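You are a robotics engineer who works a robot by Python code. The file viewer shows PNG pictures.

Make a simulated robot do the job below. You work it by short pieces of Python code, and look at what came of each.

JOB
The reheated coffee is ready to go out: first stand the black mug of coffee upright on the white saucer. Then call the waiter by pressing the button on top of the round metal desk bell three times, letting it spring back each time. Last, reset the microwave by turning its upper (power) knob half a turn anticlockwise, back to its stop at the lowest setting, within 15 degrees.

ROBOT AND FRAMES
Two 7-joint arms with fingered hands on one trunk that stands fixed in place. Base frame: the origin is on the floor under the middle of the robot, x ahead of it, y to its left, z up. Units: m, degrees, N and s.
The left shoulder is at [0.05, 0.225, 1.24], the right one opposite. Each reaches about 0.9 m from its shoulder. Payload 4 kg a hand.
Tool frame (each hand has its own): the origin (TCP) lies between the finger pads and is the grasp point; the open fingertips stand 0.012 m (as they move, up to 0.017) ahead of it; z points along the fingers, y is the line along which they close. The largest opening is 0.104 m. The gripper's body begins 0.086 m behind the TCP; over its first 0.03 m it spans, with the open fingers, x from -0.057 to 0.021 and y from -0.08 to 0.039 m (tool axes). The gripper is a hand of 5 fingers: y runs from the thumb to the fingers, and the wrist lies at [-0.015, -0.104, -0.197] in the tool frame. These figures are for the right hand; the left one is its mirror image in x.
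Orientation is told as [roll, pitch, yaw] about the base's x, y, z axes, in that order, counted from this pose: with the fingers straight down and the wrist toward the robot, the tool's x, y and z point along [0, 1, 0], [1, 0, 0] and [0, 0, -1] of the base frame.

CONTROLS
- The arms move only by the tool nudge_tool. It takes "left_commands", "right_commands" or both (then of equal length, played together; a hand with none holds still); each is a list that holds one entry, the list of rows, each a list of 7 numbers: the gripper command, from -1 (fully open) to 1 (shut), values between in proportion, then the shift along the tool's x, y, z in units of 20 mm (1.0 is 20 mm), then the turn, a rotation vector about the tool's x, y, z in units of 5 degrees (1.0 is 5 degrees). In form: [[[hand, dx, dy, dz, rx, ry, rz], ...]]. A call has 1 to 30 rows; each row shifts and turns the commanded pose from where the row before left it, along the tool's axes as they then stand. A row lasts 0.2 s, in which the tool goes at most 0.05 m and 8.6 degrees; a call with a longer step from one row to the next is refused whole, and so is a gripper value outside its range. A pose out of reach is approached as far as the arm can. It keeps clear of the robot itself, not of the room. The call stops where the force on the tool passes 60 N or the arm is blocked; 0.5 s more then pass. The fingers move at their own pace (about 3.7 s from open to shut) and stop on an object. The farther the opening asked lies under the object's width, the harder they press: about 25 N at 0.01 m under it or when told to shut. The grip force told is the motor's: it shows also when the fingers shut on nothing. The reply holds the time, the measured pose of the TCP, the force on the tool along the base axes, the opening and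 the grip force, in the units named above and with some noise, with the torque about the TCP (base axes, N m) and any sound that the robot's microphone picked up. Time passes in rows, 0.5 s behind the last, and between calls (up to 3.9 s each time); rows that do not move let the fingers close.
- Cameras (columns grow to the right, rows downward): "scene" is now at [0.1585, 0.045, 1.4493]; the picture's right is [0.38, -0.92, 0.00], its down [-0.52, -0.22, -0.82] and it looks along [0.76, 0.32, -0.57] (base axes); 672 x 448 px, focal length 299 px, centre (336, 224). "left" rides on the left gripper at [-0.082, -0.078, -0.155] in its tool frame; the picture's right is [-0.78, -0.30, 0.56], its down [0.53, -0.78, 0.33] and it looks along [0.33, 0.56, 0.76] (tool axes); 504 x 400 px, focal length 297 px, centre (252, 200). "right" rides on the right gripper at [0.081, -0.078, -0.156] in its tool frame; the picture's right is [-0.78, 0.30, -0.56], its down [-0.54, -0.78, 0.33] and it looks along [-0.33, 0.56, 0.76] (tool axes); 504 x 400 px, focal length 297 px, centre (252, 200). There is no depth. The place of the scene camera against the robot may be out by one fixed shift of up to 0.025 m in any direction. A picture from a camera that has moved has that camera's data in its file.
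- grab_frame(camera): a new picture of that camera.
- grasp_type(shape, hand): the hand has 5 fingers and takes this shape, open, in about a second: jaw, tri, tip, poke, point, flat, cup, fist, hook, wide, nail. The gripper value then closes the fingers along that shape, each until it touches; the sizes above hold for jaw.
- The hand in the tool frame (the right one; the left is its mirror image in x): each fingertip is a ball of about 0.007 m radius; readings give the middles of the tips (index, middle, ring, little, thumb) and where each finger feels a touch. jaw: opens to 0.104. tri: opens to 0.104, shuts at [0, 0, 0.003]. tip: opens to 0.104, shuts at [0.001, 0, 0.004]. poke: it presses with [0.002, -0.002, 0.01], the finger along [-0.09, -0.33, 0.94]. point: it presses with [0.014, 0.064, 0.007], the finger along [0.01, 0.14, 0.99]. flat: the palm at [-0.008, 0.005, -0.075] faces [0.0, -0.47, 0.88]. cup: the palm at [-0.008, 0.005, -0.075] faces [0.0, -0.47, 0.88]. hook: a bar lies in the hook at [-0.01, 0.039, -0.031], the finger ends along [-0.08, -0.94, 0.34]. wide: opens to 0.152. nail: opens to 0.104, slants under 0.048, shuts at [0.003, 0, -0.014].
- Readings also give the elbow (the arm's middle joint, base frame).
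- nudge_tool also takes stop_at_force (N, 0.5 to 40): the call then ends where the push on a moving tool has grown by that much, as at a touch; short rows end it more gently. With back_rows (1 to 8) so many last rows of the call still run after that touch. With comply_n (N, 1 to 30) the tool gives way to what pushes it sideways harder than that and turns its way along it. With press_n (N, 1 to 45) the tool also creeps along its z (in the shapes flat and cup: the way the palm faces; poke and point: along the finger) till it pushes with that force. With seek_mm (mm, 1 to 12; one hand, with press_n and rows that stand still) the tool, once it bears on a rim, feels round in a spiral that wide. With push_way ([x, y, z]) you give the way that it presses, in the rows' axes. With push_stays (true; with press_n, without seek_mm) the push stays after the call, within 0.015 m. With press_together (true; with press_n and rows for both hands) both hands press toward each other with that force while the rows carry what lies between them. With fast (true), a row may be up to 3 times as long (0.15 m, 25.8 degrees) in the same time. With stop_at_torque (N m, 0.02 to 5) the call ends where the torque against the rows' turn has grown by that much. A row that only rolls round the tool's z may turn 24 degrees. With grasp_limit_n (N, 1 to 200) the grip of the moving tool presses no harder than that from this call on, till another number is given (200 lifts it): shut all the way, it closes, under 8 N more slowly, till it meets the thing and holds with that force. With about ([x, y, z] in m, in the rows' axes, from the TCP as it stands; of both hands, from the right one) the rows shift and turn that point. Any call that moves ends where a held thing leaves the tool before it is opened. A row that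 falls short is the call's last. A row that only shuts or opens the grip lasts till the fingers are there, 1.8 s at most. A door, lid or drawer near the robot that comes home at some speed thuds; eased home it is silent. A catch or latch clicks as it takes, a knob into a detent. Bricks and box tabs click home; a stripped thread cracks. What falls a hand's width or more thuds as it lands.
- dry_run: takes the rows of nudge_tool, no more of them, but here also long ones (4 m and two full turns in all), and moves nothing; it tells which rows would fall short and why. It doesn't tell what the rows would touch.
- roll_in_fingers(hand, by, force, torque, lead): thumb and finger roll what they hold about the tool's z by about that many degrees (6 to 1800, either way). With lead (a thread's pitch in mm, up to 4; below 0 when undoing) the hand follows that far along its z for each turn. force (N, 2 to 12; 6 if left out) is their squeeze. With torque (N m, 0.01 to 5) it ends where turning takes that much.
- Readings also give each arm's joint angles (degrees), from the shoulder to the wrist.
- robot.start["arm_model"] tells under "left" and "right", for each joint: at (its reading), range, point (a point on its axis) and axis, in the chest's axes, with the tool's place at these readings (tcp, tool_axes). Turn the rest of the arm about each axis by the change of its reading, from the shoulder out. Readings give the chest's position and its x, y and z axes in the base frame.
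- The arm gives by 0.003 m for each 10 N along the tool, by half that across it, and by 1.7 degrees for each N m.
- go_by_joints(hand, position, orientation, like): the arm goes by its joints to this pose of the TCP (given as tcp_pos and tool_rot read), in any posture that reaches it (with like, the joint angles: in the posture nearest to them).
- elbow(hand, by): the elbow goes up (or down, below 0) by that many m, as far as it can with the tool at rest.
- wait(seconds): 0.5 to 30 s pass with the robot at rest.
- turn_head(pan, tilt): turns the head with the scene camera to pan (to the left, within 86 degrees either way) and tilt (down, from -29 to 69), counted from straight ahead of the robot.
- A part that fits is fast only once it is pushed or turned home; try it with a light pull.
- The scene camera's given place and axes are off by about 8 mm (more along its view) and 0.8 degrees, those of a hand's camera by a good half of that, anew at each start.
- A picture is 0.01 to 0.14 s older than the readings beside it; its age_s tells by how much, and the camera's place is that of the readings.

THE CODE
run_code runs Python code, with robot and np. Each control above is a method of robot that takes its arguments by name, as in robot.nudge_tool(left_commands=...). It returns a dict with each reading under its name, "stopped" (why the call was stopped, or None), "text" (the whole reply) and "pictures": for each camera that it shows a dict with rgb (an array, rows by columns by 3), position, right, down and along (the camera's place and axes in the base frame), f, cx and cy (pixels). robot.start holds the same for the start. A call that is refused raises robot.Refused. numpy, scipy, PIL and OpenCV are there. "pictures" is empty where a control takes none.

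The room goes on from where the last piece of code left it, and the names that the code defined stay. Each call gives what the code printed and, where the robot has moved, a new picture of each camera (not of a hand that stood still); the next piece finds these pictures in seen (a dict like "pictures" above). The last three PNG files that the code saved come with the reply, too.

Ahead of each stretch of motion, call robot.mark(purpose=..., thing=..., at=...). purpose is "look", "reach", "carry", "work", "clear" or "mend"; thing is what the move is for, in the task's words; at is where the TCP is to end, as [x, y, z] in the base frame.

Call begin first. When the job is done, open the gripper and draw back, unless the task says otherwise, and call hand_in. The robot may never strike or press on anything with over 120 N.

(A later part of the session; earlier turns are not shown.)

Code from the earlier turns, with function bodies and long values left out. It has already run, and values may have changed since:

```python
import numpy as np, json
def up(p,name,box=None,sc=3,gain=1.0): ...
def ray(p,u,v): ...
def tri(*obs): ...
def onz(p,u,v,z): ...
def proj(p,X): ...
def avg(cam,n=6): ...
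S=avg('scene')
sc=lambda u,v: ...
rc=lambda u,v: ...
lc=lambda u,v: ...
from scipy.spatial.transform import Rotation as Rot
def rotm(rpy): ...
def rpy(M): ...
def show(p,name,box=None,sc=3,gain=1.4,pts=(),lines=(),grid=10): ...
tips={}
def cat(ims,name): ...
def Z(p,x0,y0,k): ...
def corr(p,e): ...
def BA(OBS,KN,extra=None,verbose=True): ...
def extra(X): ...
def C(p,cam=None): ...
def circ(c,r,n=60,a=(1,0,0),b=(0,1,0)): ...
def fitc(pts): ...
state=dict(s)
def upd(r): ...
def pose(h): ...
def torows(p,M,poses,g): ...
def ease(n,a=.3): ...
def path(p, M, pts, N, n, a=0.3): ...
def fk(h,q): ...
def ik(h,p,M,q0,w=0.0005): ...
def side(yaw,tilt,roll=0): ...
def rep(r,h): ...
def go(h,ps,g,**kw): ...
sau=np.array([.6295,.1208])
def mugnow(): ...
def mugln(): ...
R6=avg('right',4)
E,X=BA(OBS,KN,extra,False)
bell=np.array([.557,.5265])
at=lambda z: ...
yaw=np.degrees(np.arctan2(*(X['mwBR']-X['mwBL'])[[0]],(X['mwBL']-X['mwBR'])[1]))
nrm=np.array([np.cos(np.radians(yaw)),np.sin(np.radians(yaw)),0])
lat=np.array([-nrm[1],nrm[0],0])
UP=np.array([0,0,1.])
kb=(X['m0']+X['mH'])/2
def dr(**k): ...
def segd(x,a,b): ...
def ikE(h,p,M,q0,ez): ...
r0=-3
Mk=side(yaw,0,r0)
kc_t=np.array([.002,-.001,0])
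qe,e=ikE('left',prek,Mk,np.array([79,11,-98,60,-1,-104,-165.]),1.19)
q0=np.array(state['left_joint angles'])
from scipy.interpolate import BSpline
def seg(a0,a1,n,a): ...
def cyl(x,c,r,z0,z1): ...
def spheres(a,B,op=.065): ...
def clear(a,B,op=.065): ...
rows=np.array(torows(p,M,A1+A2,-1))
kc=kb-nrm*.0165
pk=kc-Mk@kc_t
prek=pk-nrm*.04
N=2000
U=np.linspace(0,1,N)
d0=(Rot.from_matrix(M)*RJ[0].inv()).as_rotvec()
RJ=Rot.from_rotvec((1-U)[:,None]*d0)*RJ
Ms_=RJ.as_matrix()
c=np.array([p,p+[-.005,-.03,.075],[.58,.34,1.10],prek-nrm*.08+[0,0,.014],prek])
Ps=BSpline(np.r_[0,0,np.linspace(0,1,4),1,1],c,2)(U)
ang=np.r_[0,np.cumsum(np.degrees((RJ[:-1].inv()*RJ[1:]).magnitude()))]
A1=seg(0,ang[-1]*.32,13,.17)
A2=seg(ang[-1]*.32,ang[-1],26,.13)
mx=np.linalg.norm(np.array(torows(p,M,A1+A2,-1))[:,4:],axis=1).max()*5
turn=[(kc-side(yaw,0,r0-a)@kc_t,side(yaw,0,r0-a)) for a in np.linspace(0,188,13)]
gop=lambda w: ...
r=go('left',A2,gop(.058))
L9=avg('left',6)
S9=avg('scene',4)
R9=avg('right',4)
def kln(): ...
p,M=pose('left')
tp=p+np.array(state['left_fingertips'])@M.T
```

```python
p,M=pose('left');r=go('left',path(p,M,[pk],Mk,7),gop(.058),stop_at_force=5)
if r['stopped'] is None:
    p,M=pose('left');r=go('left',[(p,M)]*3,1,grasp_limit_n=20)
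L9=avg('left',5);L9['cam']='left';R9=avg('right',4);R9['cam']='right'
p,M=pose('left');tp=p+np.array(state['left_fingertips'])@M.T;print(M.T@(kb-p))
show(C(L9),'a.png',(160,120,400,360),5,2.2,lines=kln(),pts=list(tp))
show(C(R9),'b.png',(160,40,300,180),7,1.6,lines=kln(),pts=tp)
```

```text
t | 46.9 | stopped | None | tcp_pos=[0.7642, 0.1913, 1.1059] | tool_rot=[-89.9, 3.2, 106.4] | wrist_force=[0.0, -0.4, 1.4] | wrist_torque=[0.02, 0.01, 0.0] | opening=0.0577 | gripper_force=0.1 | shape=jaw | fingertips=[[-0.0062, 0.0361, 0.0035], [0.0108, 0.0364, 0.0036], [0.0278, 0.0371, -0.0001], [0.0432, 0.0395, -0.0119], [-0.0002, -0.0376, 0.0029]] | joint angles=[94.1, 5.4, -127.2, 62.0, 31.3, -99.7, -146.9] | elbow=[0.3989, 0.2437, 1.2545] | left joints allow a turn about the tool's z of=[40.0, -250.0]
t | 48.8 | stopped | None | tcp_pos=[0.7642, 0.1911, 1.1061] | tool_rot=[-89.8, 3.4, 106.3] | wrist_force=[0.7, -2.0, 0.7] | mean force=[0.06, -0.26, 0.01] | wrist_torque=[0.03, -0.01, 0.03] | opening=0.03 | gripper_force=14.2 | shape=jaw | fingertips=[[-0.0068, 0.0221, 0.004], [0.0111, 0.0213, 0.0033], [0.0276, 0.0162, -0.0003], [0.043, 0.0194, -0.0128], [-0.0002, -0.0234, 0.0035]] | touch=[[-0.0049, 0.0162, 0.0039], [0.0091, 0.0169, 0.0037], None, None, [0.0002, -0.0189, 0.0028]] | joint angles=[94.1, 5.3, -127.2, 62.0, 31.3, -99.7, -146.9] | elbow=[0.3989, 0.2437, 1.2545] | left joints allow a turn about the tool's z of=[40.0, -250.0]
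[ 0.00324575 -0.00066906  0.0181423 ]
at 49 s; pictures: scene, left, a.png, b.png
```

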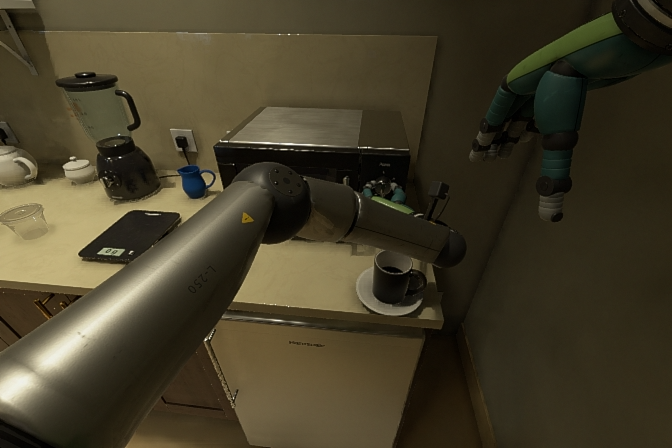

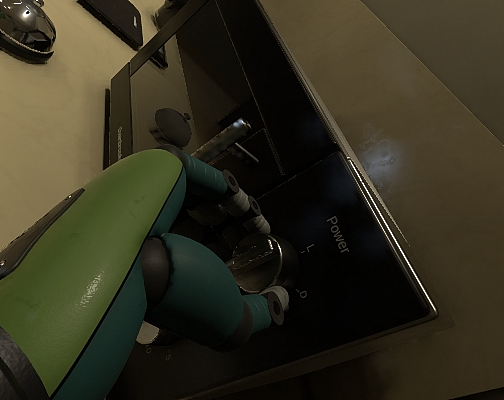

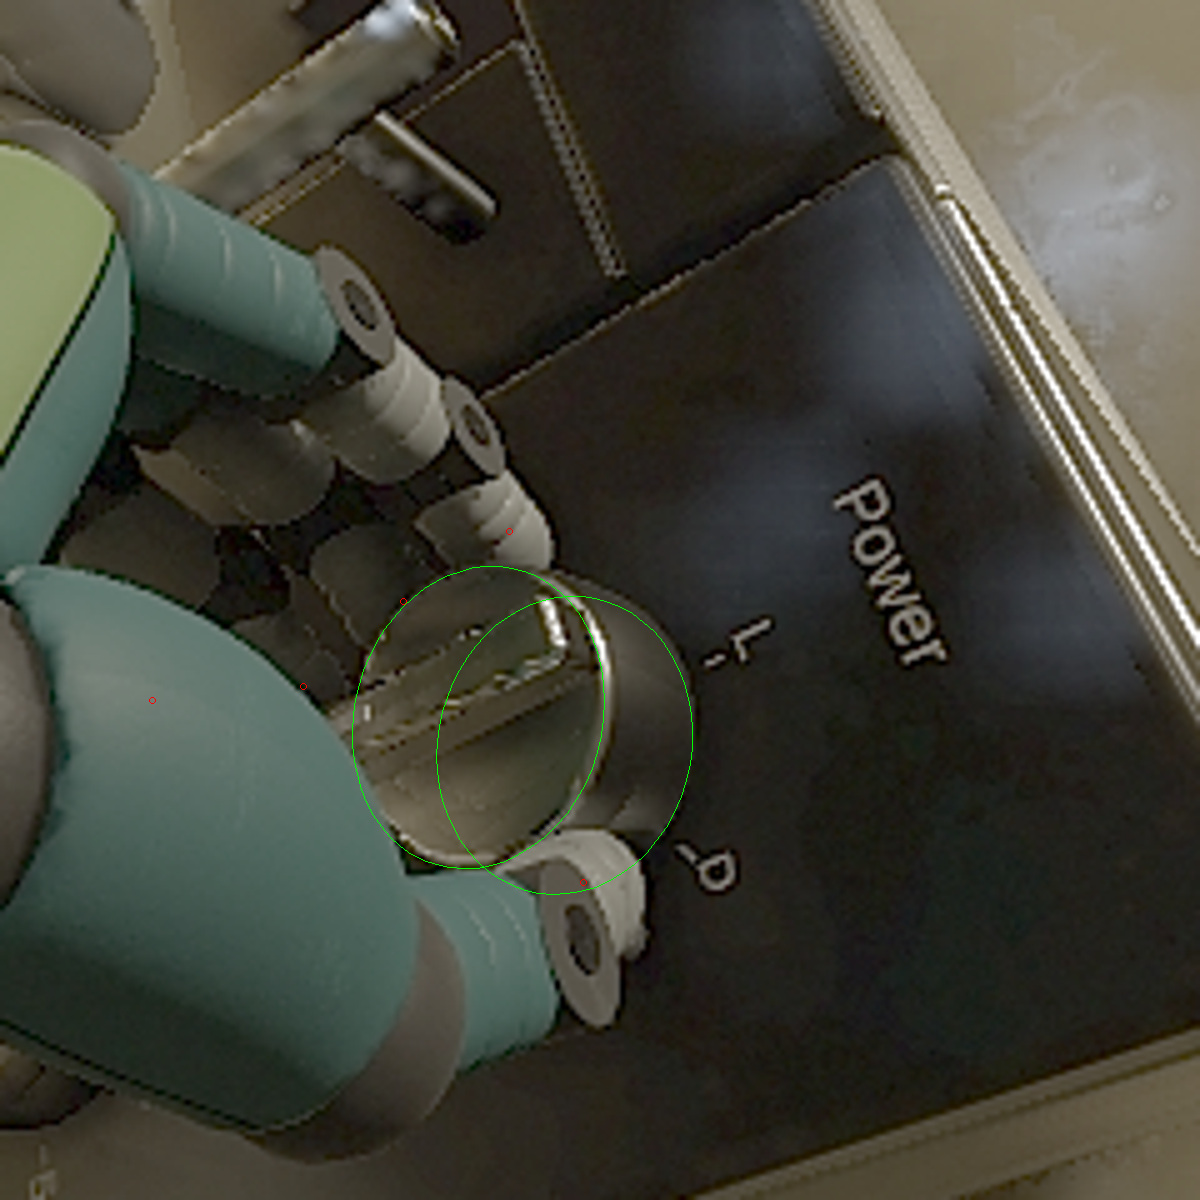

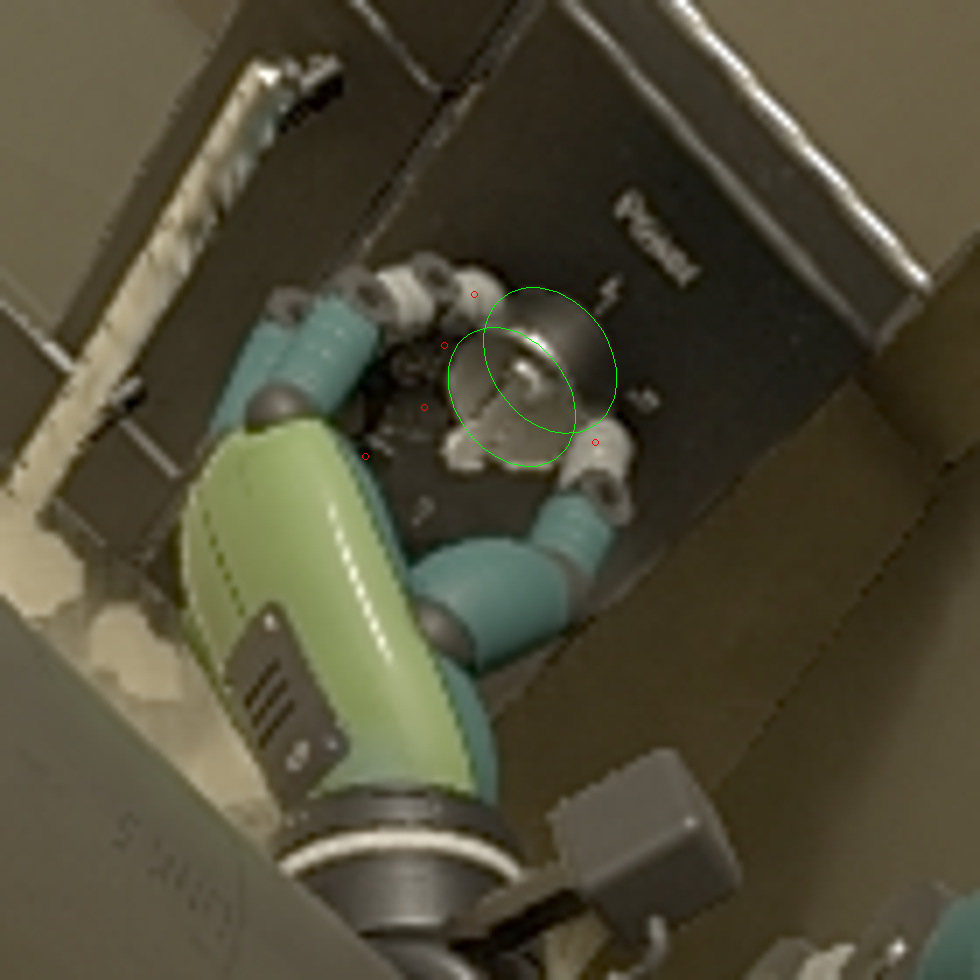

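```python
p,M=pose('left');M_start=M;ax=M.T@nrm;ab=[.003,-.0007,.003]
robot.mark(purpose='work',thing="microwave's upper (power) knob",at=(p-[0,0,.006]).tolist())
def turnrows(steps): return [[1,0,0,0,*map(float,-ax*d/5)] for d in steps]
def turned(): return np.degrees(np.arctan2(-(M_start.T@pose('left')[1])[1,0],(M_start.T@pose('left')[1])[0,0]))%360
r=upd(robot.nudge_tool(left_commands=[turnrows([3,5]+[8]*13+[5,3])],about=ab,stop_at_torque=0.3));rep(r,'left');print(turned())
L9=avg('left',5);L9['cam']='left';R9=avg('right',4);R9['cam']='right'
p,M=pose('left');print(M.T@(kb-p))
show(C(L9),'a.png',(160,120,400,360),5,2.2,lines=kln())
show(C(R9),'b.png',(60,20,300,260),4,1.6,lines=kln())
```

```text
t | 52.6 | stopped | None | tcp_pos=[0.7643, 0.1916, 1.1033] | tool_rot=[91.2, 56.9, -72.4] | wrist_force=[-0.9, -2.0, 3.5] | wrist_torque=[-0.02, 0.03, -0.07] | opening=0.0285 | gripper_force=20.3 | shape=jaw | fingertips=[[-0.0055, 0.0207, 0.0036], [0.012, 0.0212, 0.004], [0.0276, 0.0162, -0.0003], [0.0437, 0.0181, -0.0114], [0.001, -0.0236, 0.003]] | touch=[[-0.0051, 0.0171, 0.004], [0.0095, 0.0171, 0.0039], None, None, [0.0007, -0.0193, 0.0029]] | joint angles=[81.1, 37.2, -84.1, 88.4, 31.8, -52.2, -77.5] | elbow=[0.3393, 0.4226, 1.1958] | left joints allow a turn about the tool's z of=[160.0, -130.0] | heard=click, click
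119.69139221755476
[0.00081478 0.0013285  0.01788107]
at 53 s; pictures: scene, left, a.png, b.png
```

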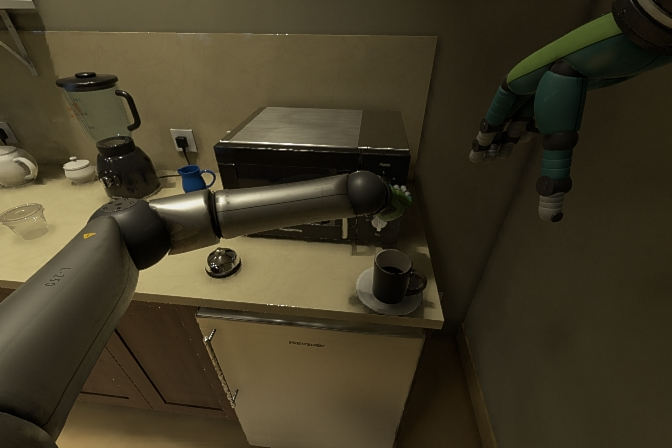

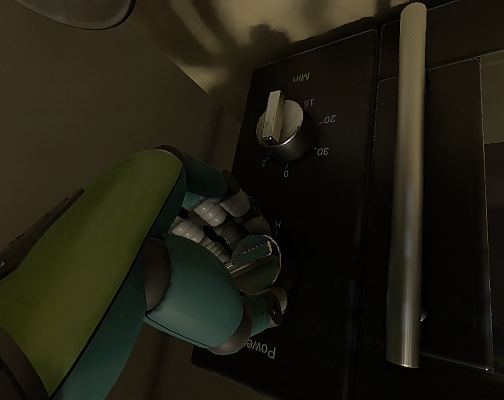

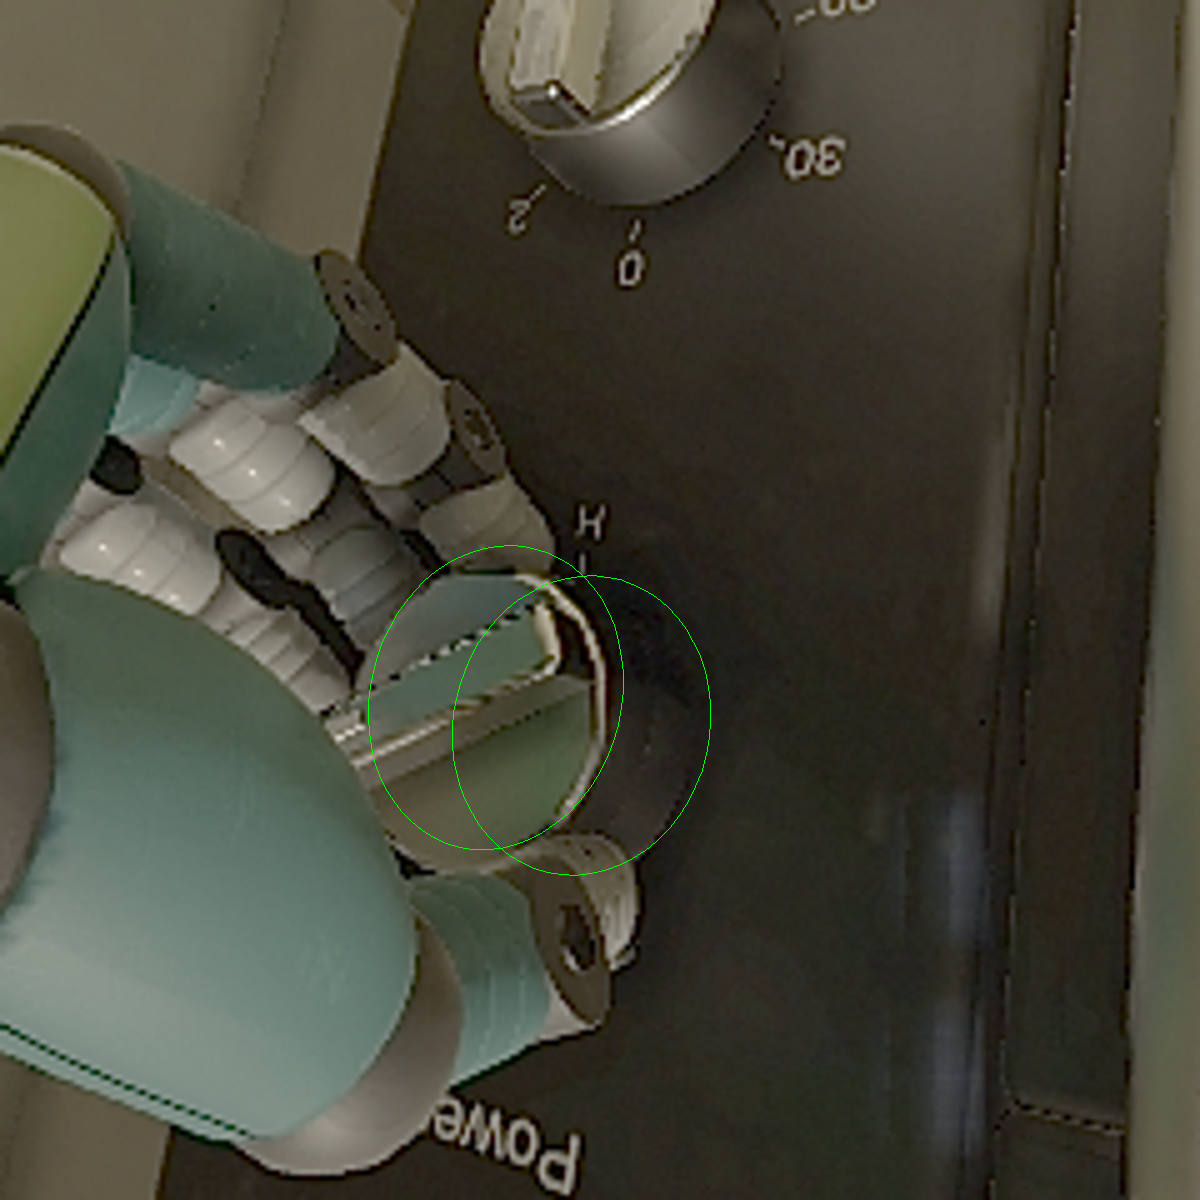

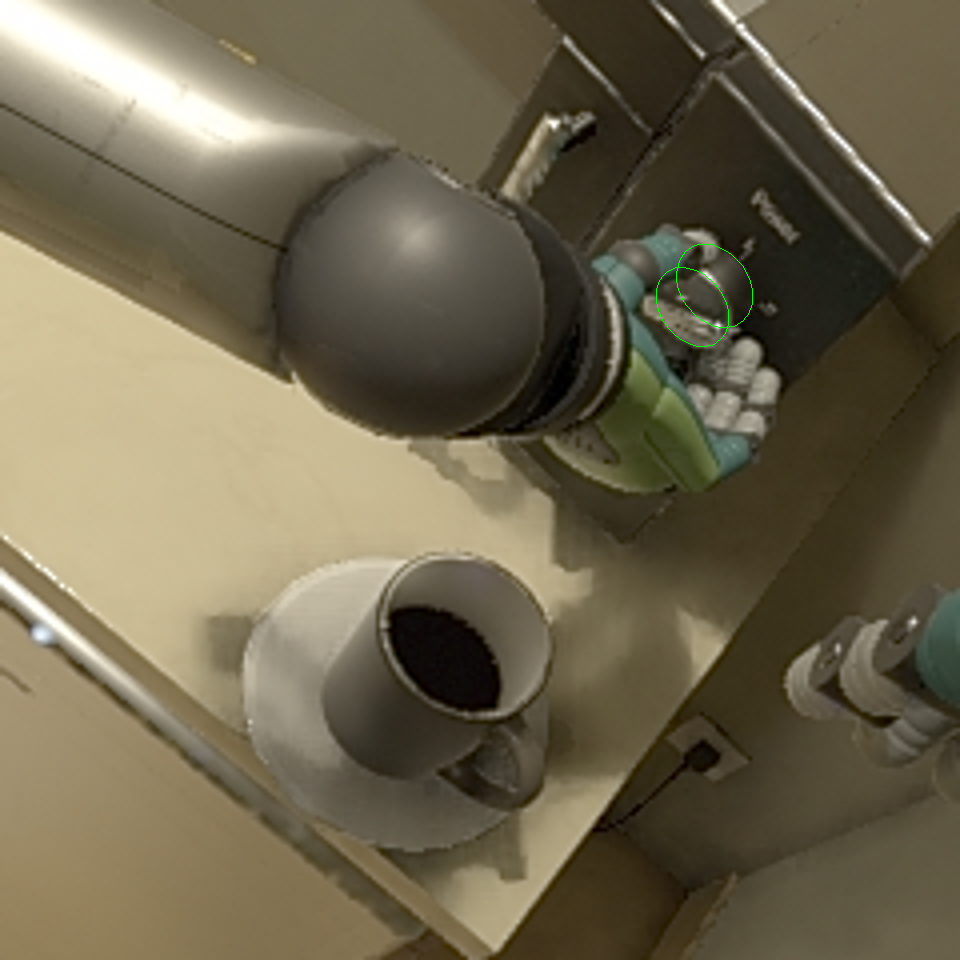

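```python
r=upd(robot.nudge_tool(left_commands=[turnrows([3,6,8,8,8,8,6,5,3,2,2,1.5,1.5,1.5,1.5,1])],about=ab,stop_at_torque=0.2));rep(r,'left');print(turned())
L9=avg('left',5);L9['cam']='left';R9=avg('right',4);R9['cam']='right'
p,M=pose('left');print(M.T@(kb-p),clear(p,M,.03))
show(C(L9),'a.png',(160,120,400,360),5,2.2,lines=kln())
show(C(R9),'b.png',(60,20,300,260),4,1.6,lines=kln())
```

```text
t | 55.9 | stopped | None | tcp_pos=[0.7635, 0.1893, 1.1017] | tool_rot=[90.5, -8.7, -73.4] | wrist_force=[-2.6, -1.1, 1.9] | wrist_torque=[0.1, -0.01, -0.1] | opening=0.0277 | gripper_force=20.3 | shape=jaw | fingertips=[[-0.006, 0.022, 0.0045], [0.0111, 0.0222, 0.0039], [0.0276, 0.0162, -0.0003], [0.0437, 0.0181, -0.0114], [0.0024, -0.0222, 0.0031]] | touch=[[-0.0047, 0.0182, 0.0034], [0.0095, 0.0182, 0.0039], None, None, [0.0024, -0.0179, 0.0025]] | joint angles=[42.3, 31.4, -39.1, 88.5, -5.7, -15.8, -31.4] | elbow=[0.2651, 0.397, 1.0254] | left joints allow a turn about the tool's z of=[230.0, -60.0] | heard=click
185.29750248213895
[ 0.00104041 -0.00038754  0.01932097] {'mug': 0.029, 'bell': 0.242, 'face': 0.007, 'dh': 0.025, 'lowk': 0.064, 'R': 0.225, 'ctr': 0.065}
at 56 s; pictures: scene, left, a.png, b.png
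```

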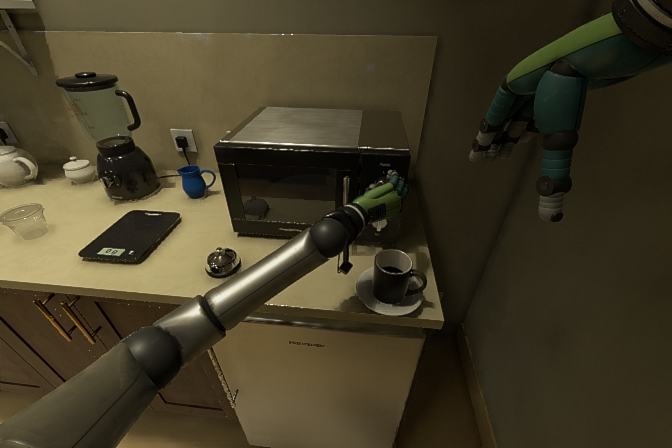

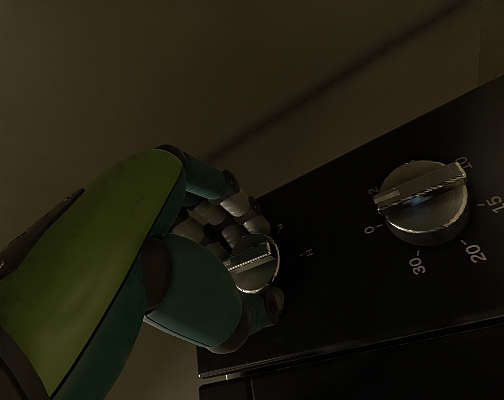

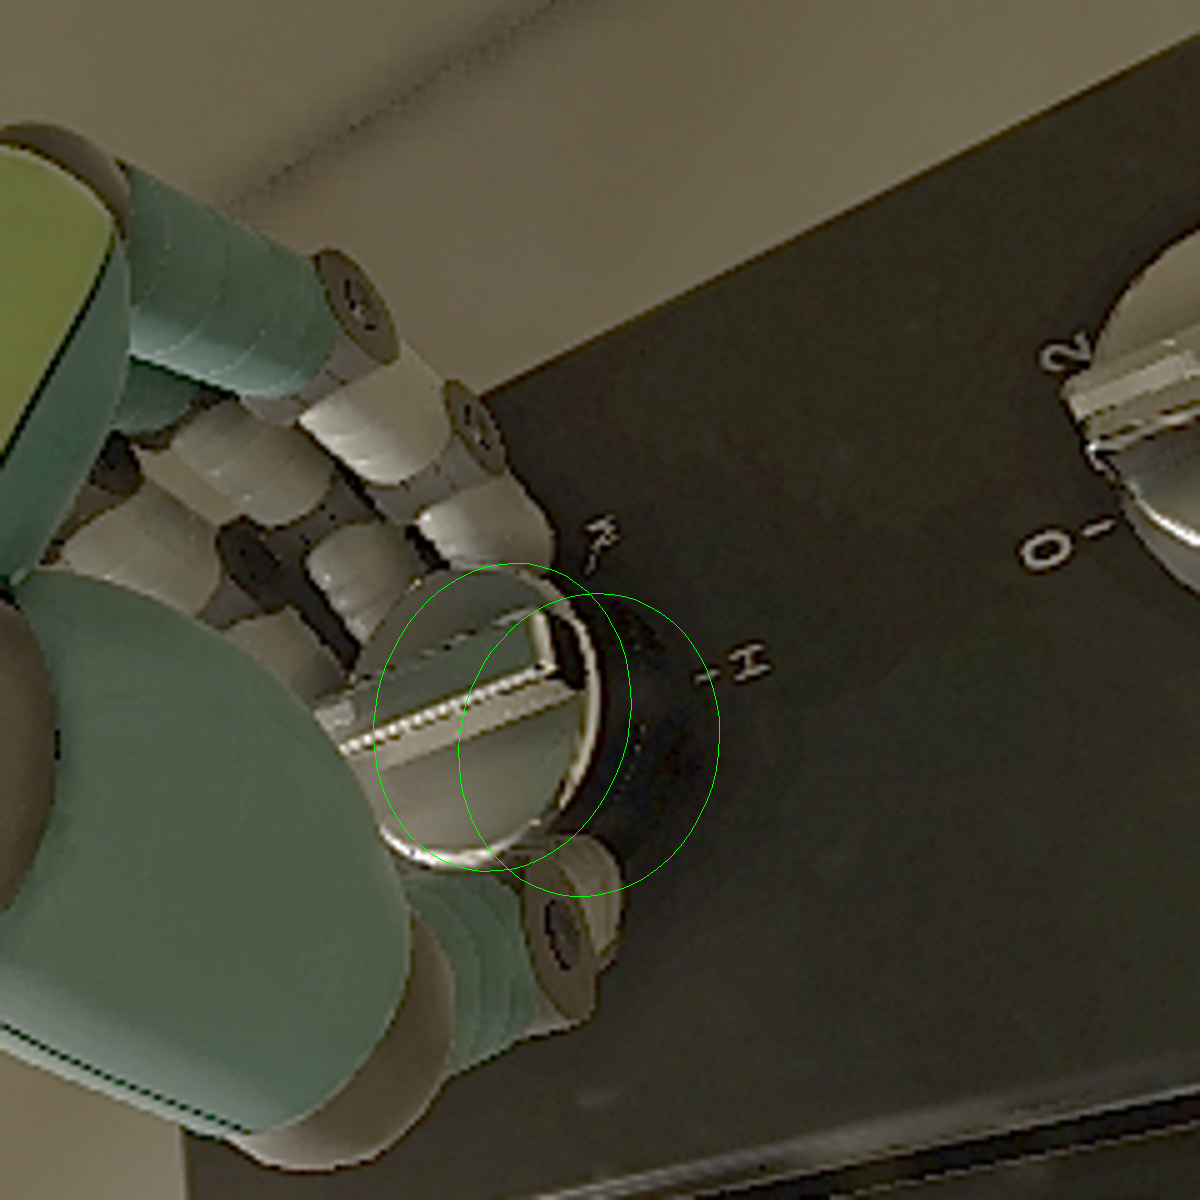

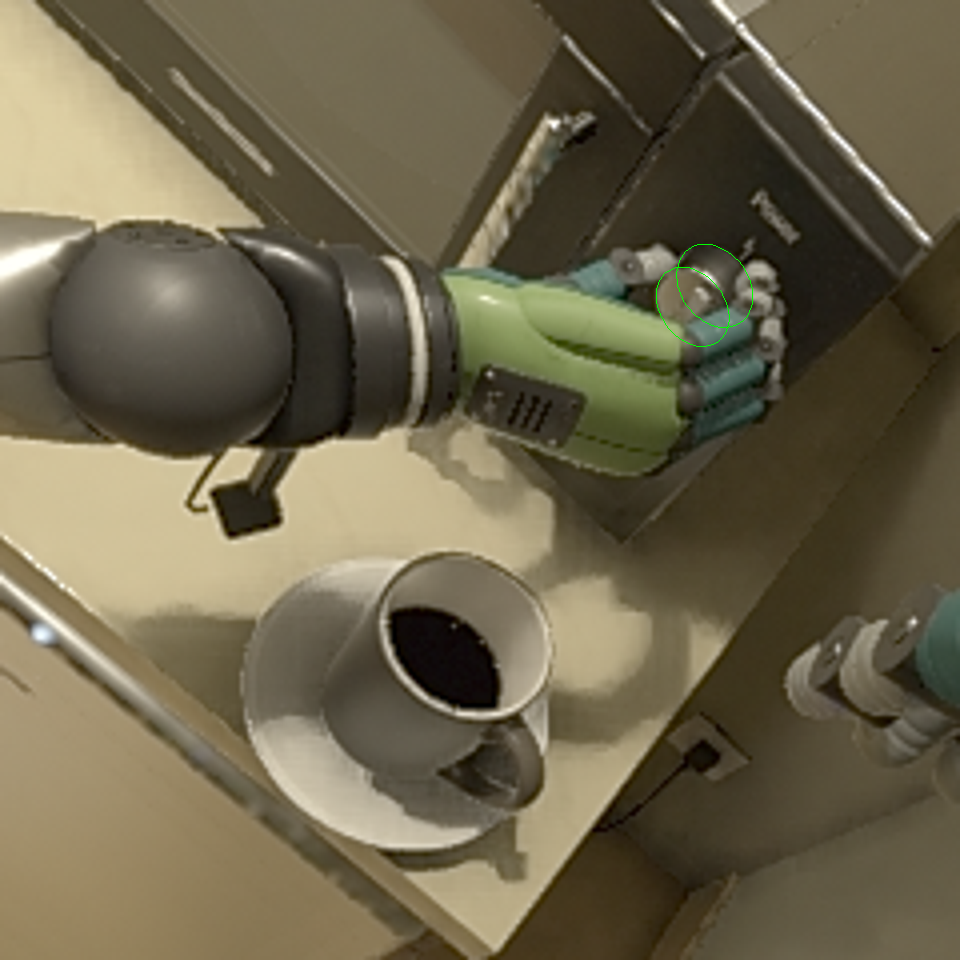

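```python
p,M=pose('left');end=p-nrm*.15+[0,0,.08]+lat*.02
robot.mark(purpose='clear',thing="microwave's upper (power) knob",at=end.tolist())
ps=path(p,M,[p-nrm*.08,end],M,11);d=dr(left_commands=[torows(p,M,ps,-1)]);print(d)
r=go('left',[(p,M)],gop(.058))
if r['left_opening']>.05 and d.startswith('every'):
    r=go('left',ps,[gop(.058)]*5+[-1]*6)
La=avg('left',6);La['cam']='left';Ra=avg('right',6);Ra['cam']='right';Sa=avg('scene',6);Sa['cam']='scene'
u,v=proj(C(La),kb-nrm*.02).astype(int)
cat([show(C(La),None,(u-50,v-60,u+110,v+40),7,2.4),show(C(Ra),None,(190,65,265,145),8,1.6)],'a.png')
cat([show(S,None,(0,60,460,340),2,1.5),show(Sa,None,(0,60,460,340),2,1.5)],'b.png')
cat([show(R6,None,(60,20,300,260),3,1.5),show(Ra,None,(60,20,300,260),3,1.5)],'c.png')
```

```text
every row is in reach
t | 57.3 | stopped | None | tcp_pos=[0.7644, 0.1902, 1.0991] | tool_rot=[90.6, -9.2, -73.3] | wrist_force=[0.2, 0.4, -0.8] | mean force=[-0.87, -0.78, 1.08] | wrist_torque=[0.0, 0.03, 0.0] | opening=0.057 | gripper_force=0.1 | shape=jaw | fingertips=[[-0.0058, 0.0362, 0.0043], [0.0112, 0.0362, 0.0034], [0.0281, 0.0361, 0.0], [0.0427, 0.0381, -0.0122], [-0.0009, -0.0378, 0.0022]] | joint angles=[41.8, 30.8, -38.3, 88.0, -6.4, -15.2, -31.3] | elbow=[0.268, 0.3962, 1.0241] | left joints allow a turn about the tool's z of=[230.0, -60.0]
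t | 59.8 | stopped | None | tcp_pos=[0.6147, 0.1646, 1.1832] | tool_rot=[90.6, -8.7, -73.4] | wrist_force=[-0.5, 0.8, 0.4] | wrist_torque=[0.01, 0.01, -0.04] | opening=0.0964 | gripper_force=0.1 | shape=jaw | fingertips=[[-0.0069, 0.0583, 0.0034], [0.011, 0.0584, 0.004], [0.0283, 0.0589, 0.0005], [0.0428, 0.0572, -0.0181], [0.0007, -0.0601, 0.002]] | joint angles=[35.6, 41.0, -35.6, 124.7, -1.8, -42.1, -31.3] | elbow=[0.2233, 0.4478, 1.0282] | left joints allow a turn about the tool's z of=[200.0, -50.0]
at 60 s; pictures: scene, left, a.png, b.png, c.png
```

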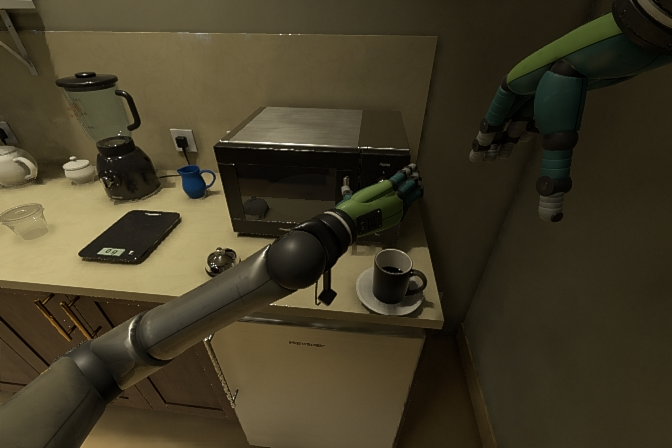

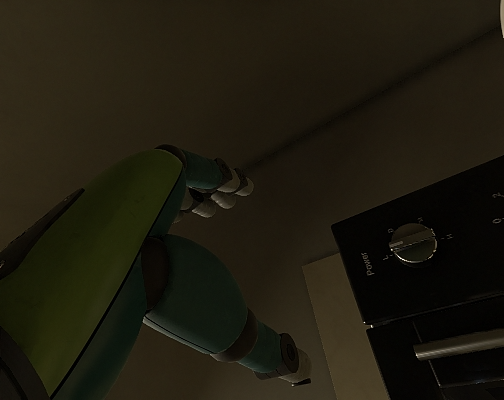

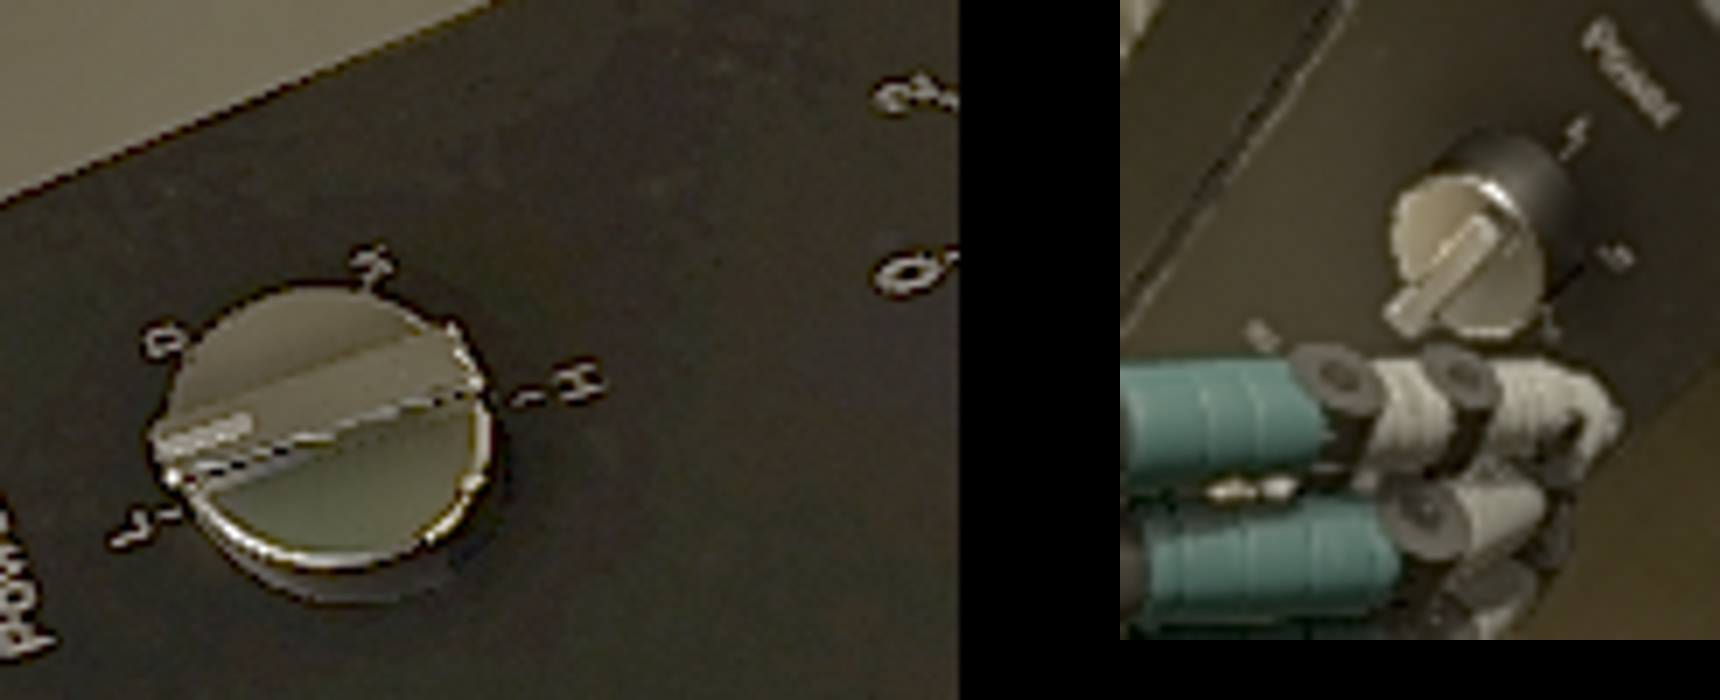

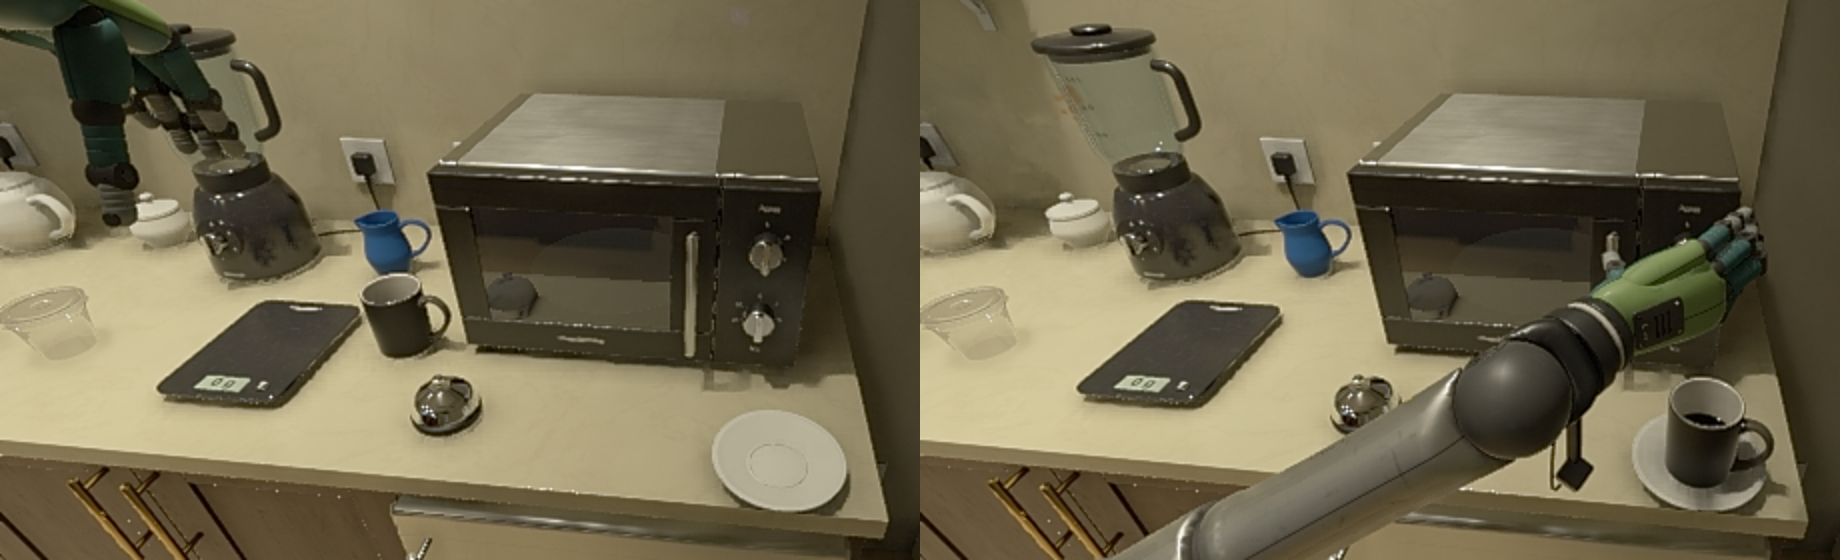

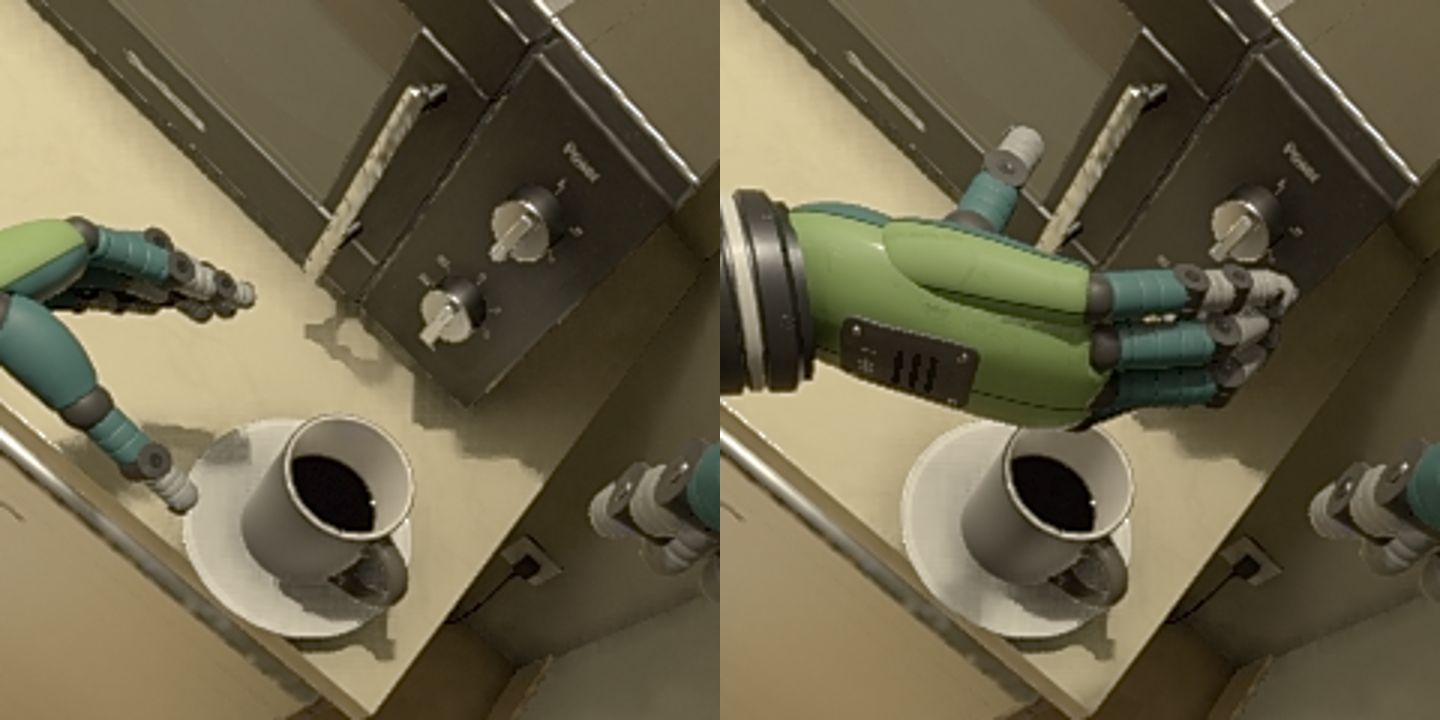

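Request:
hand_in()

```text
Handed in.
```

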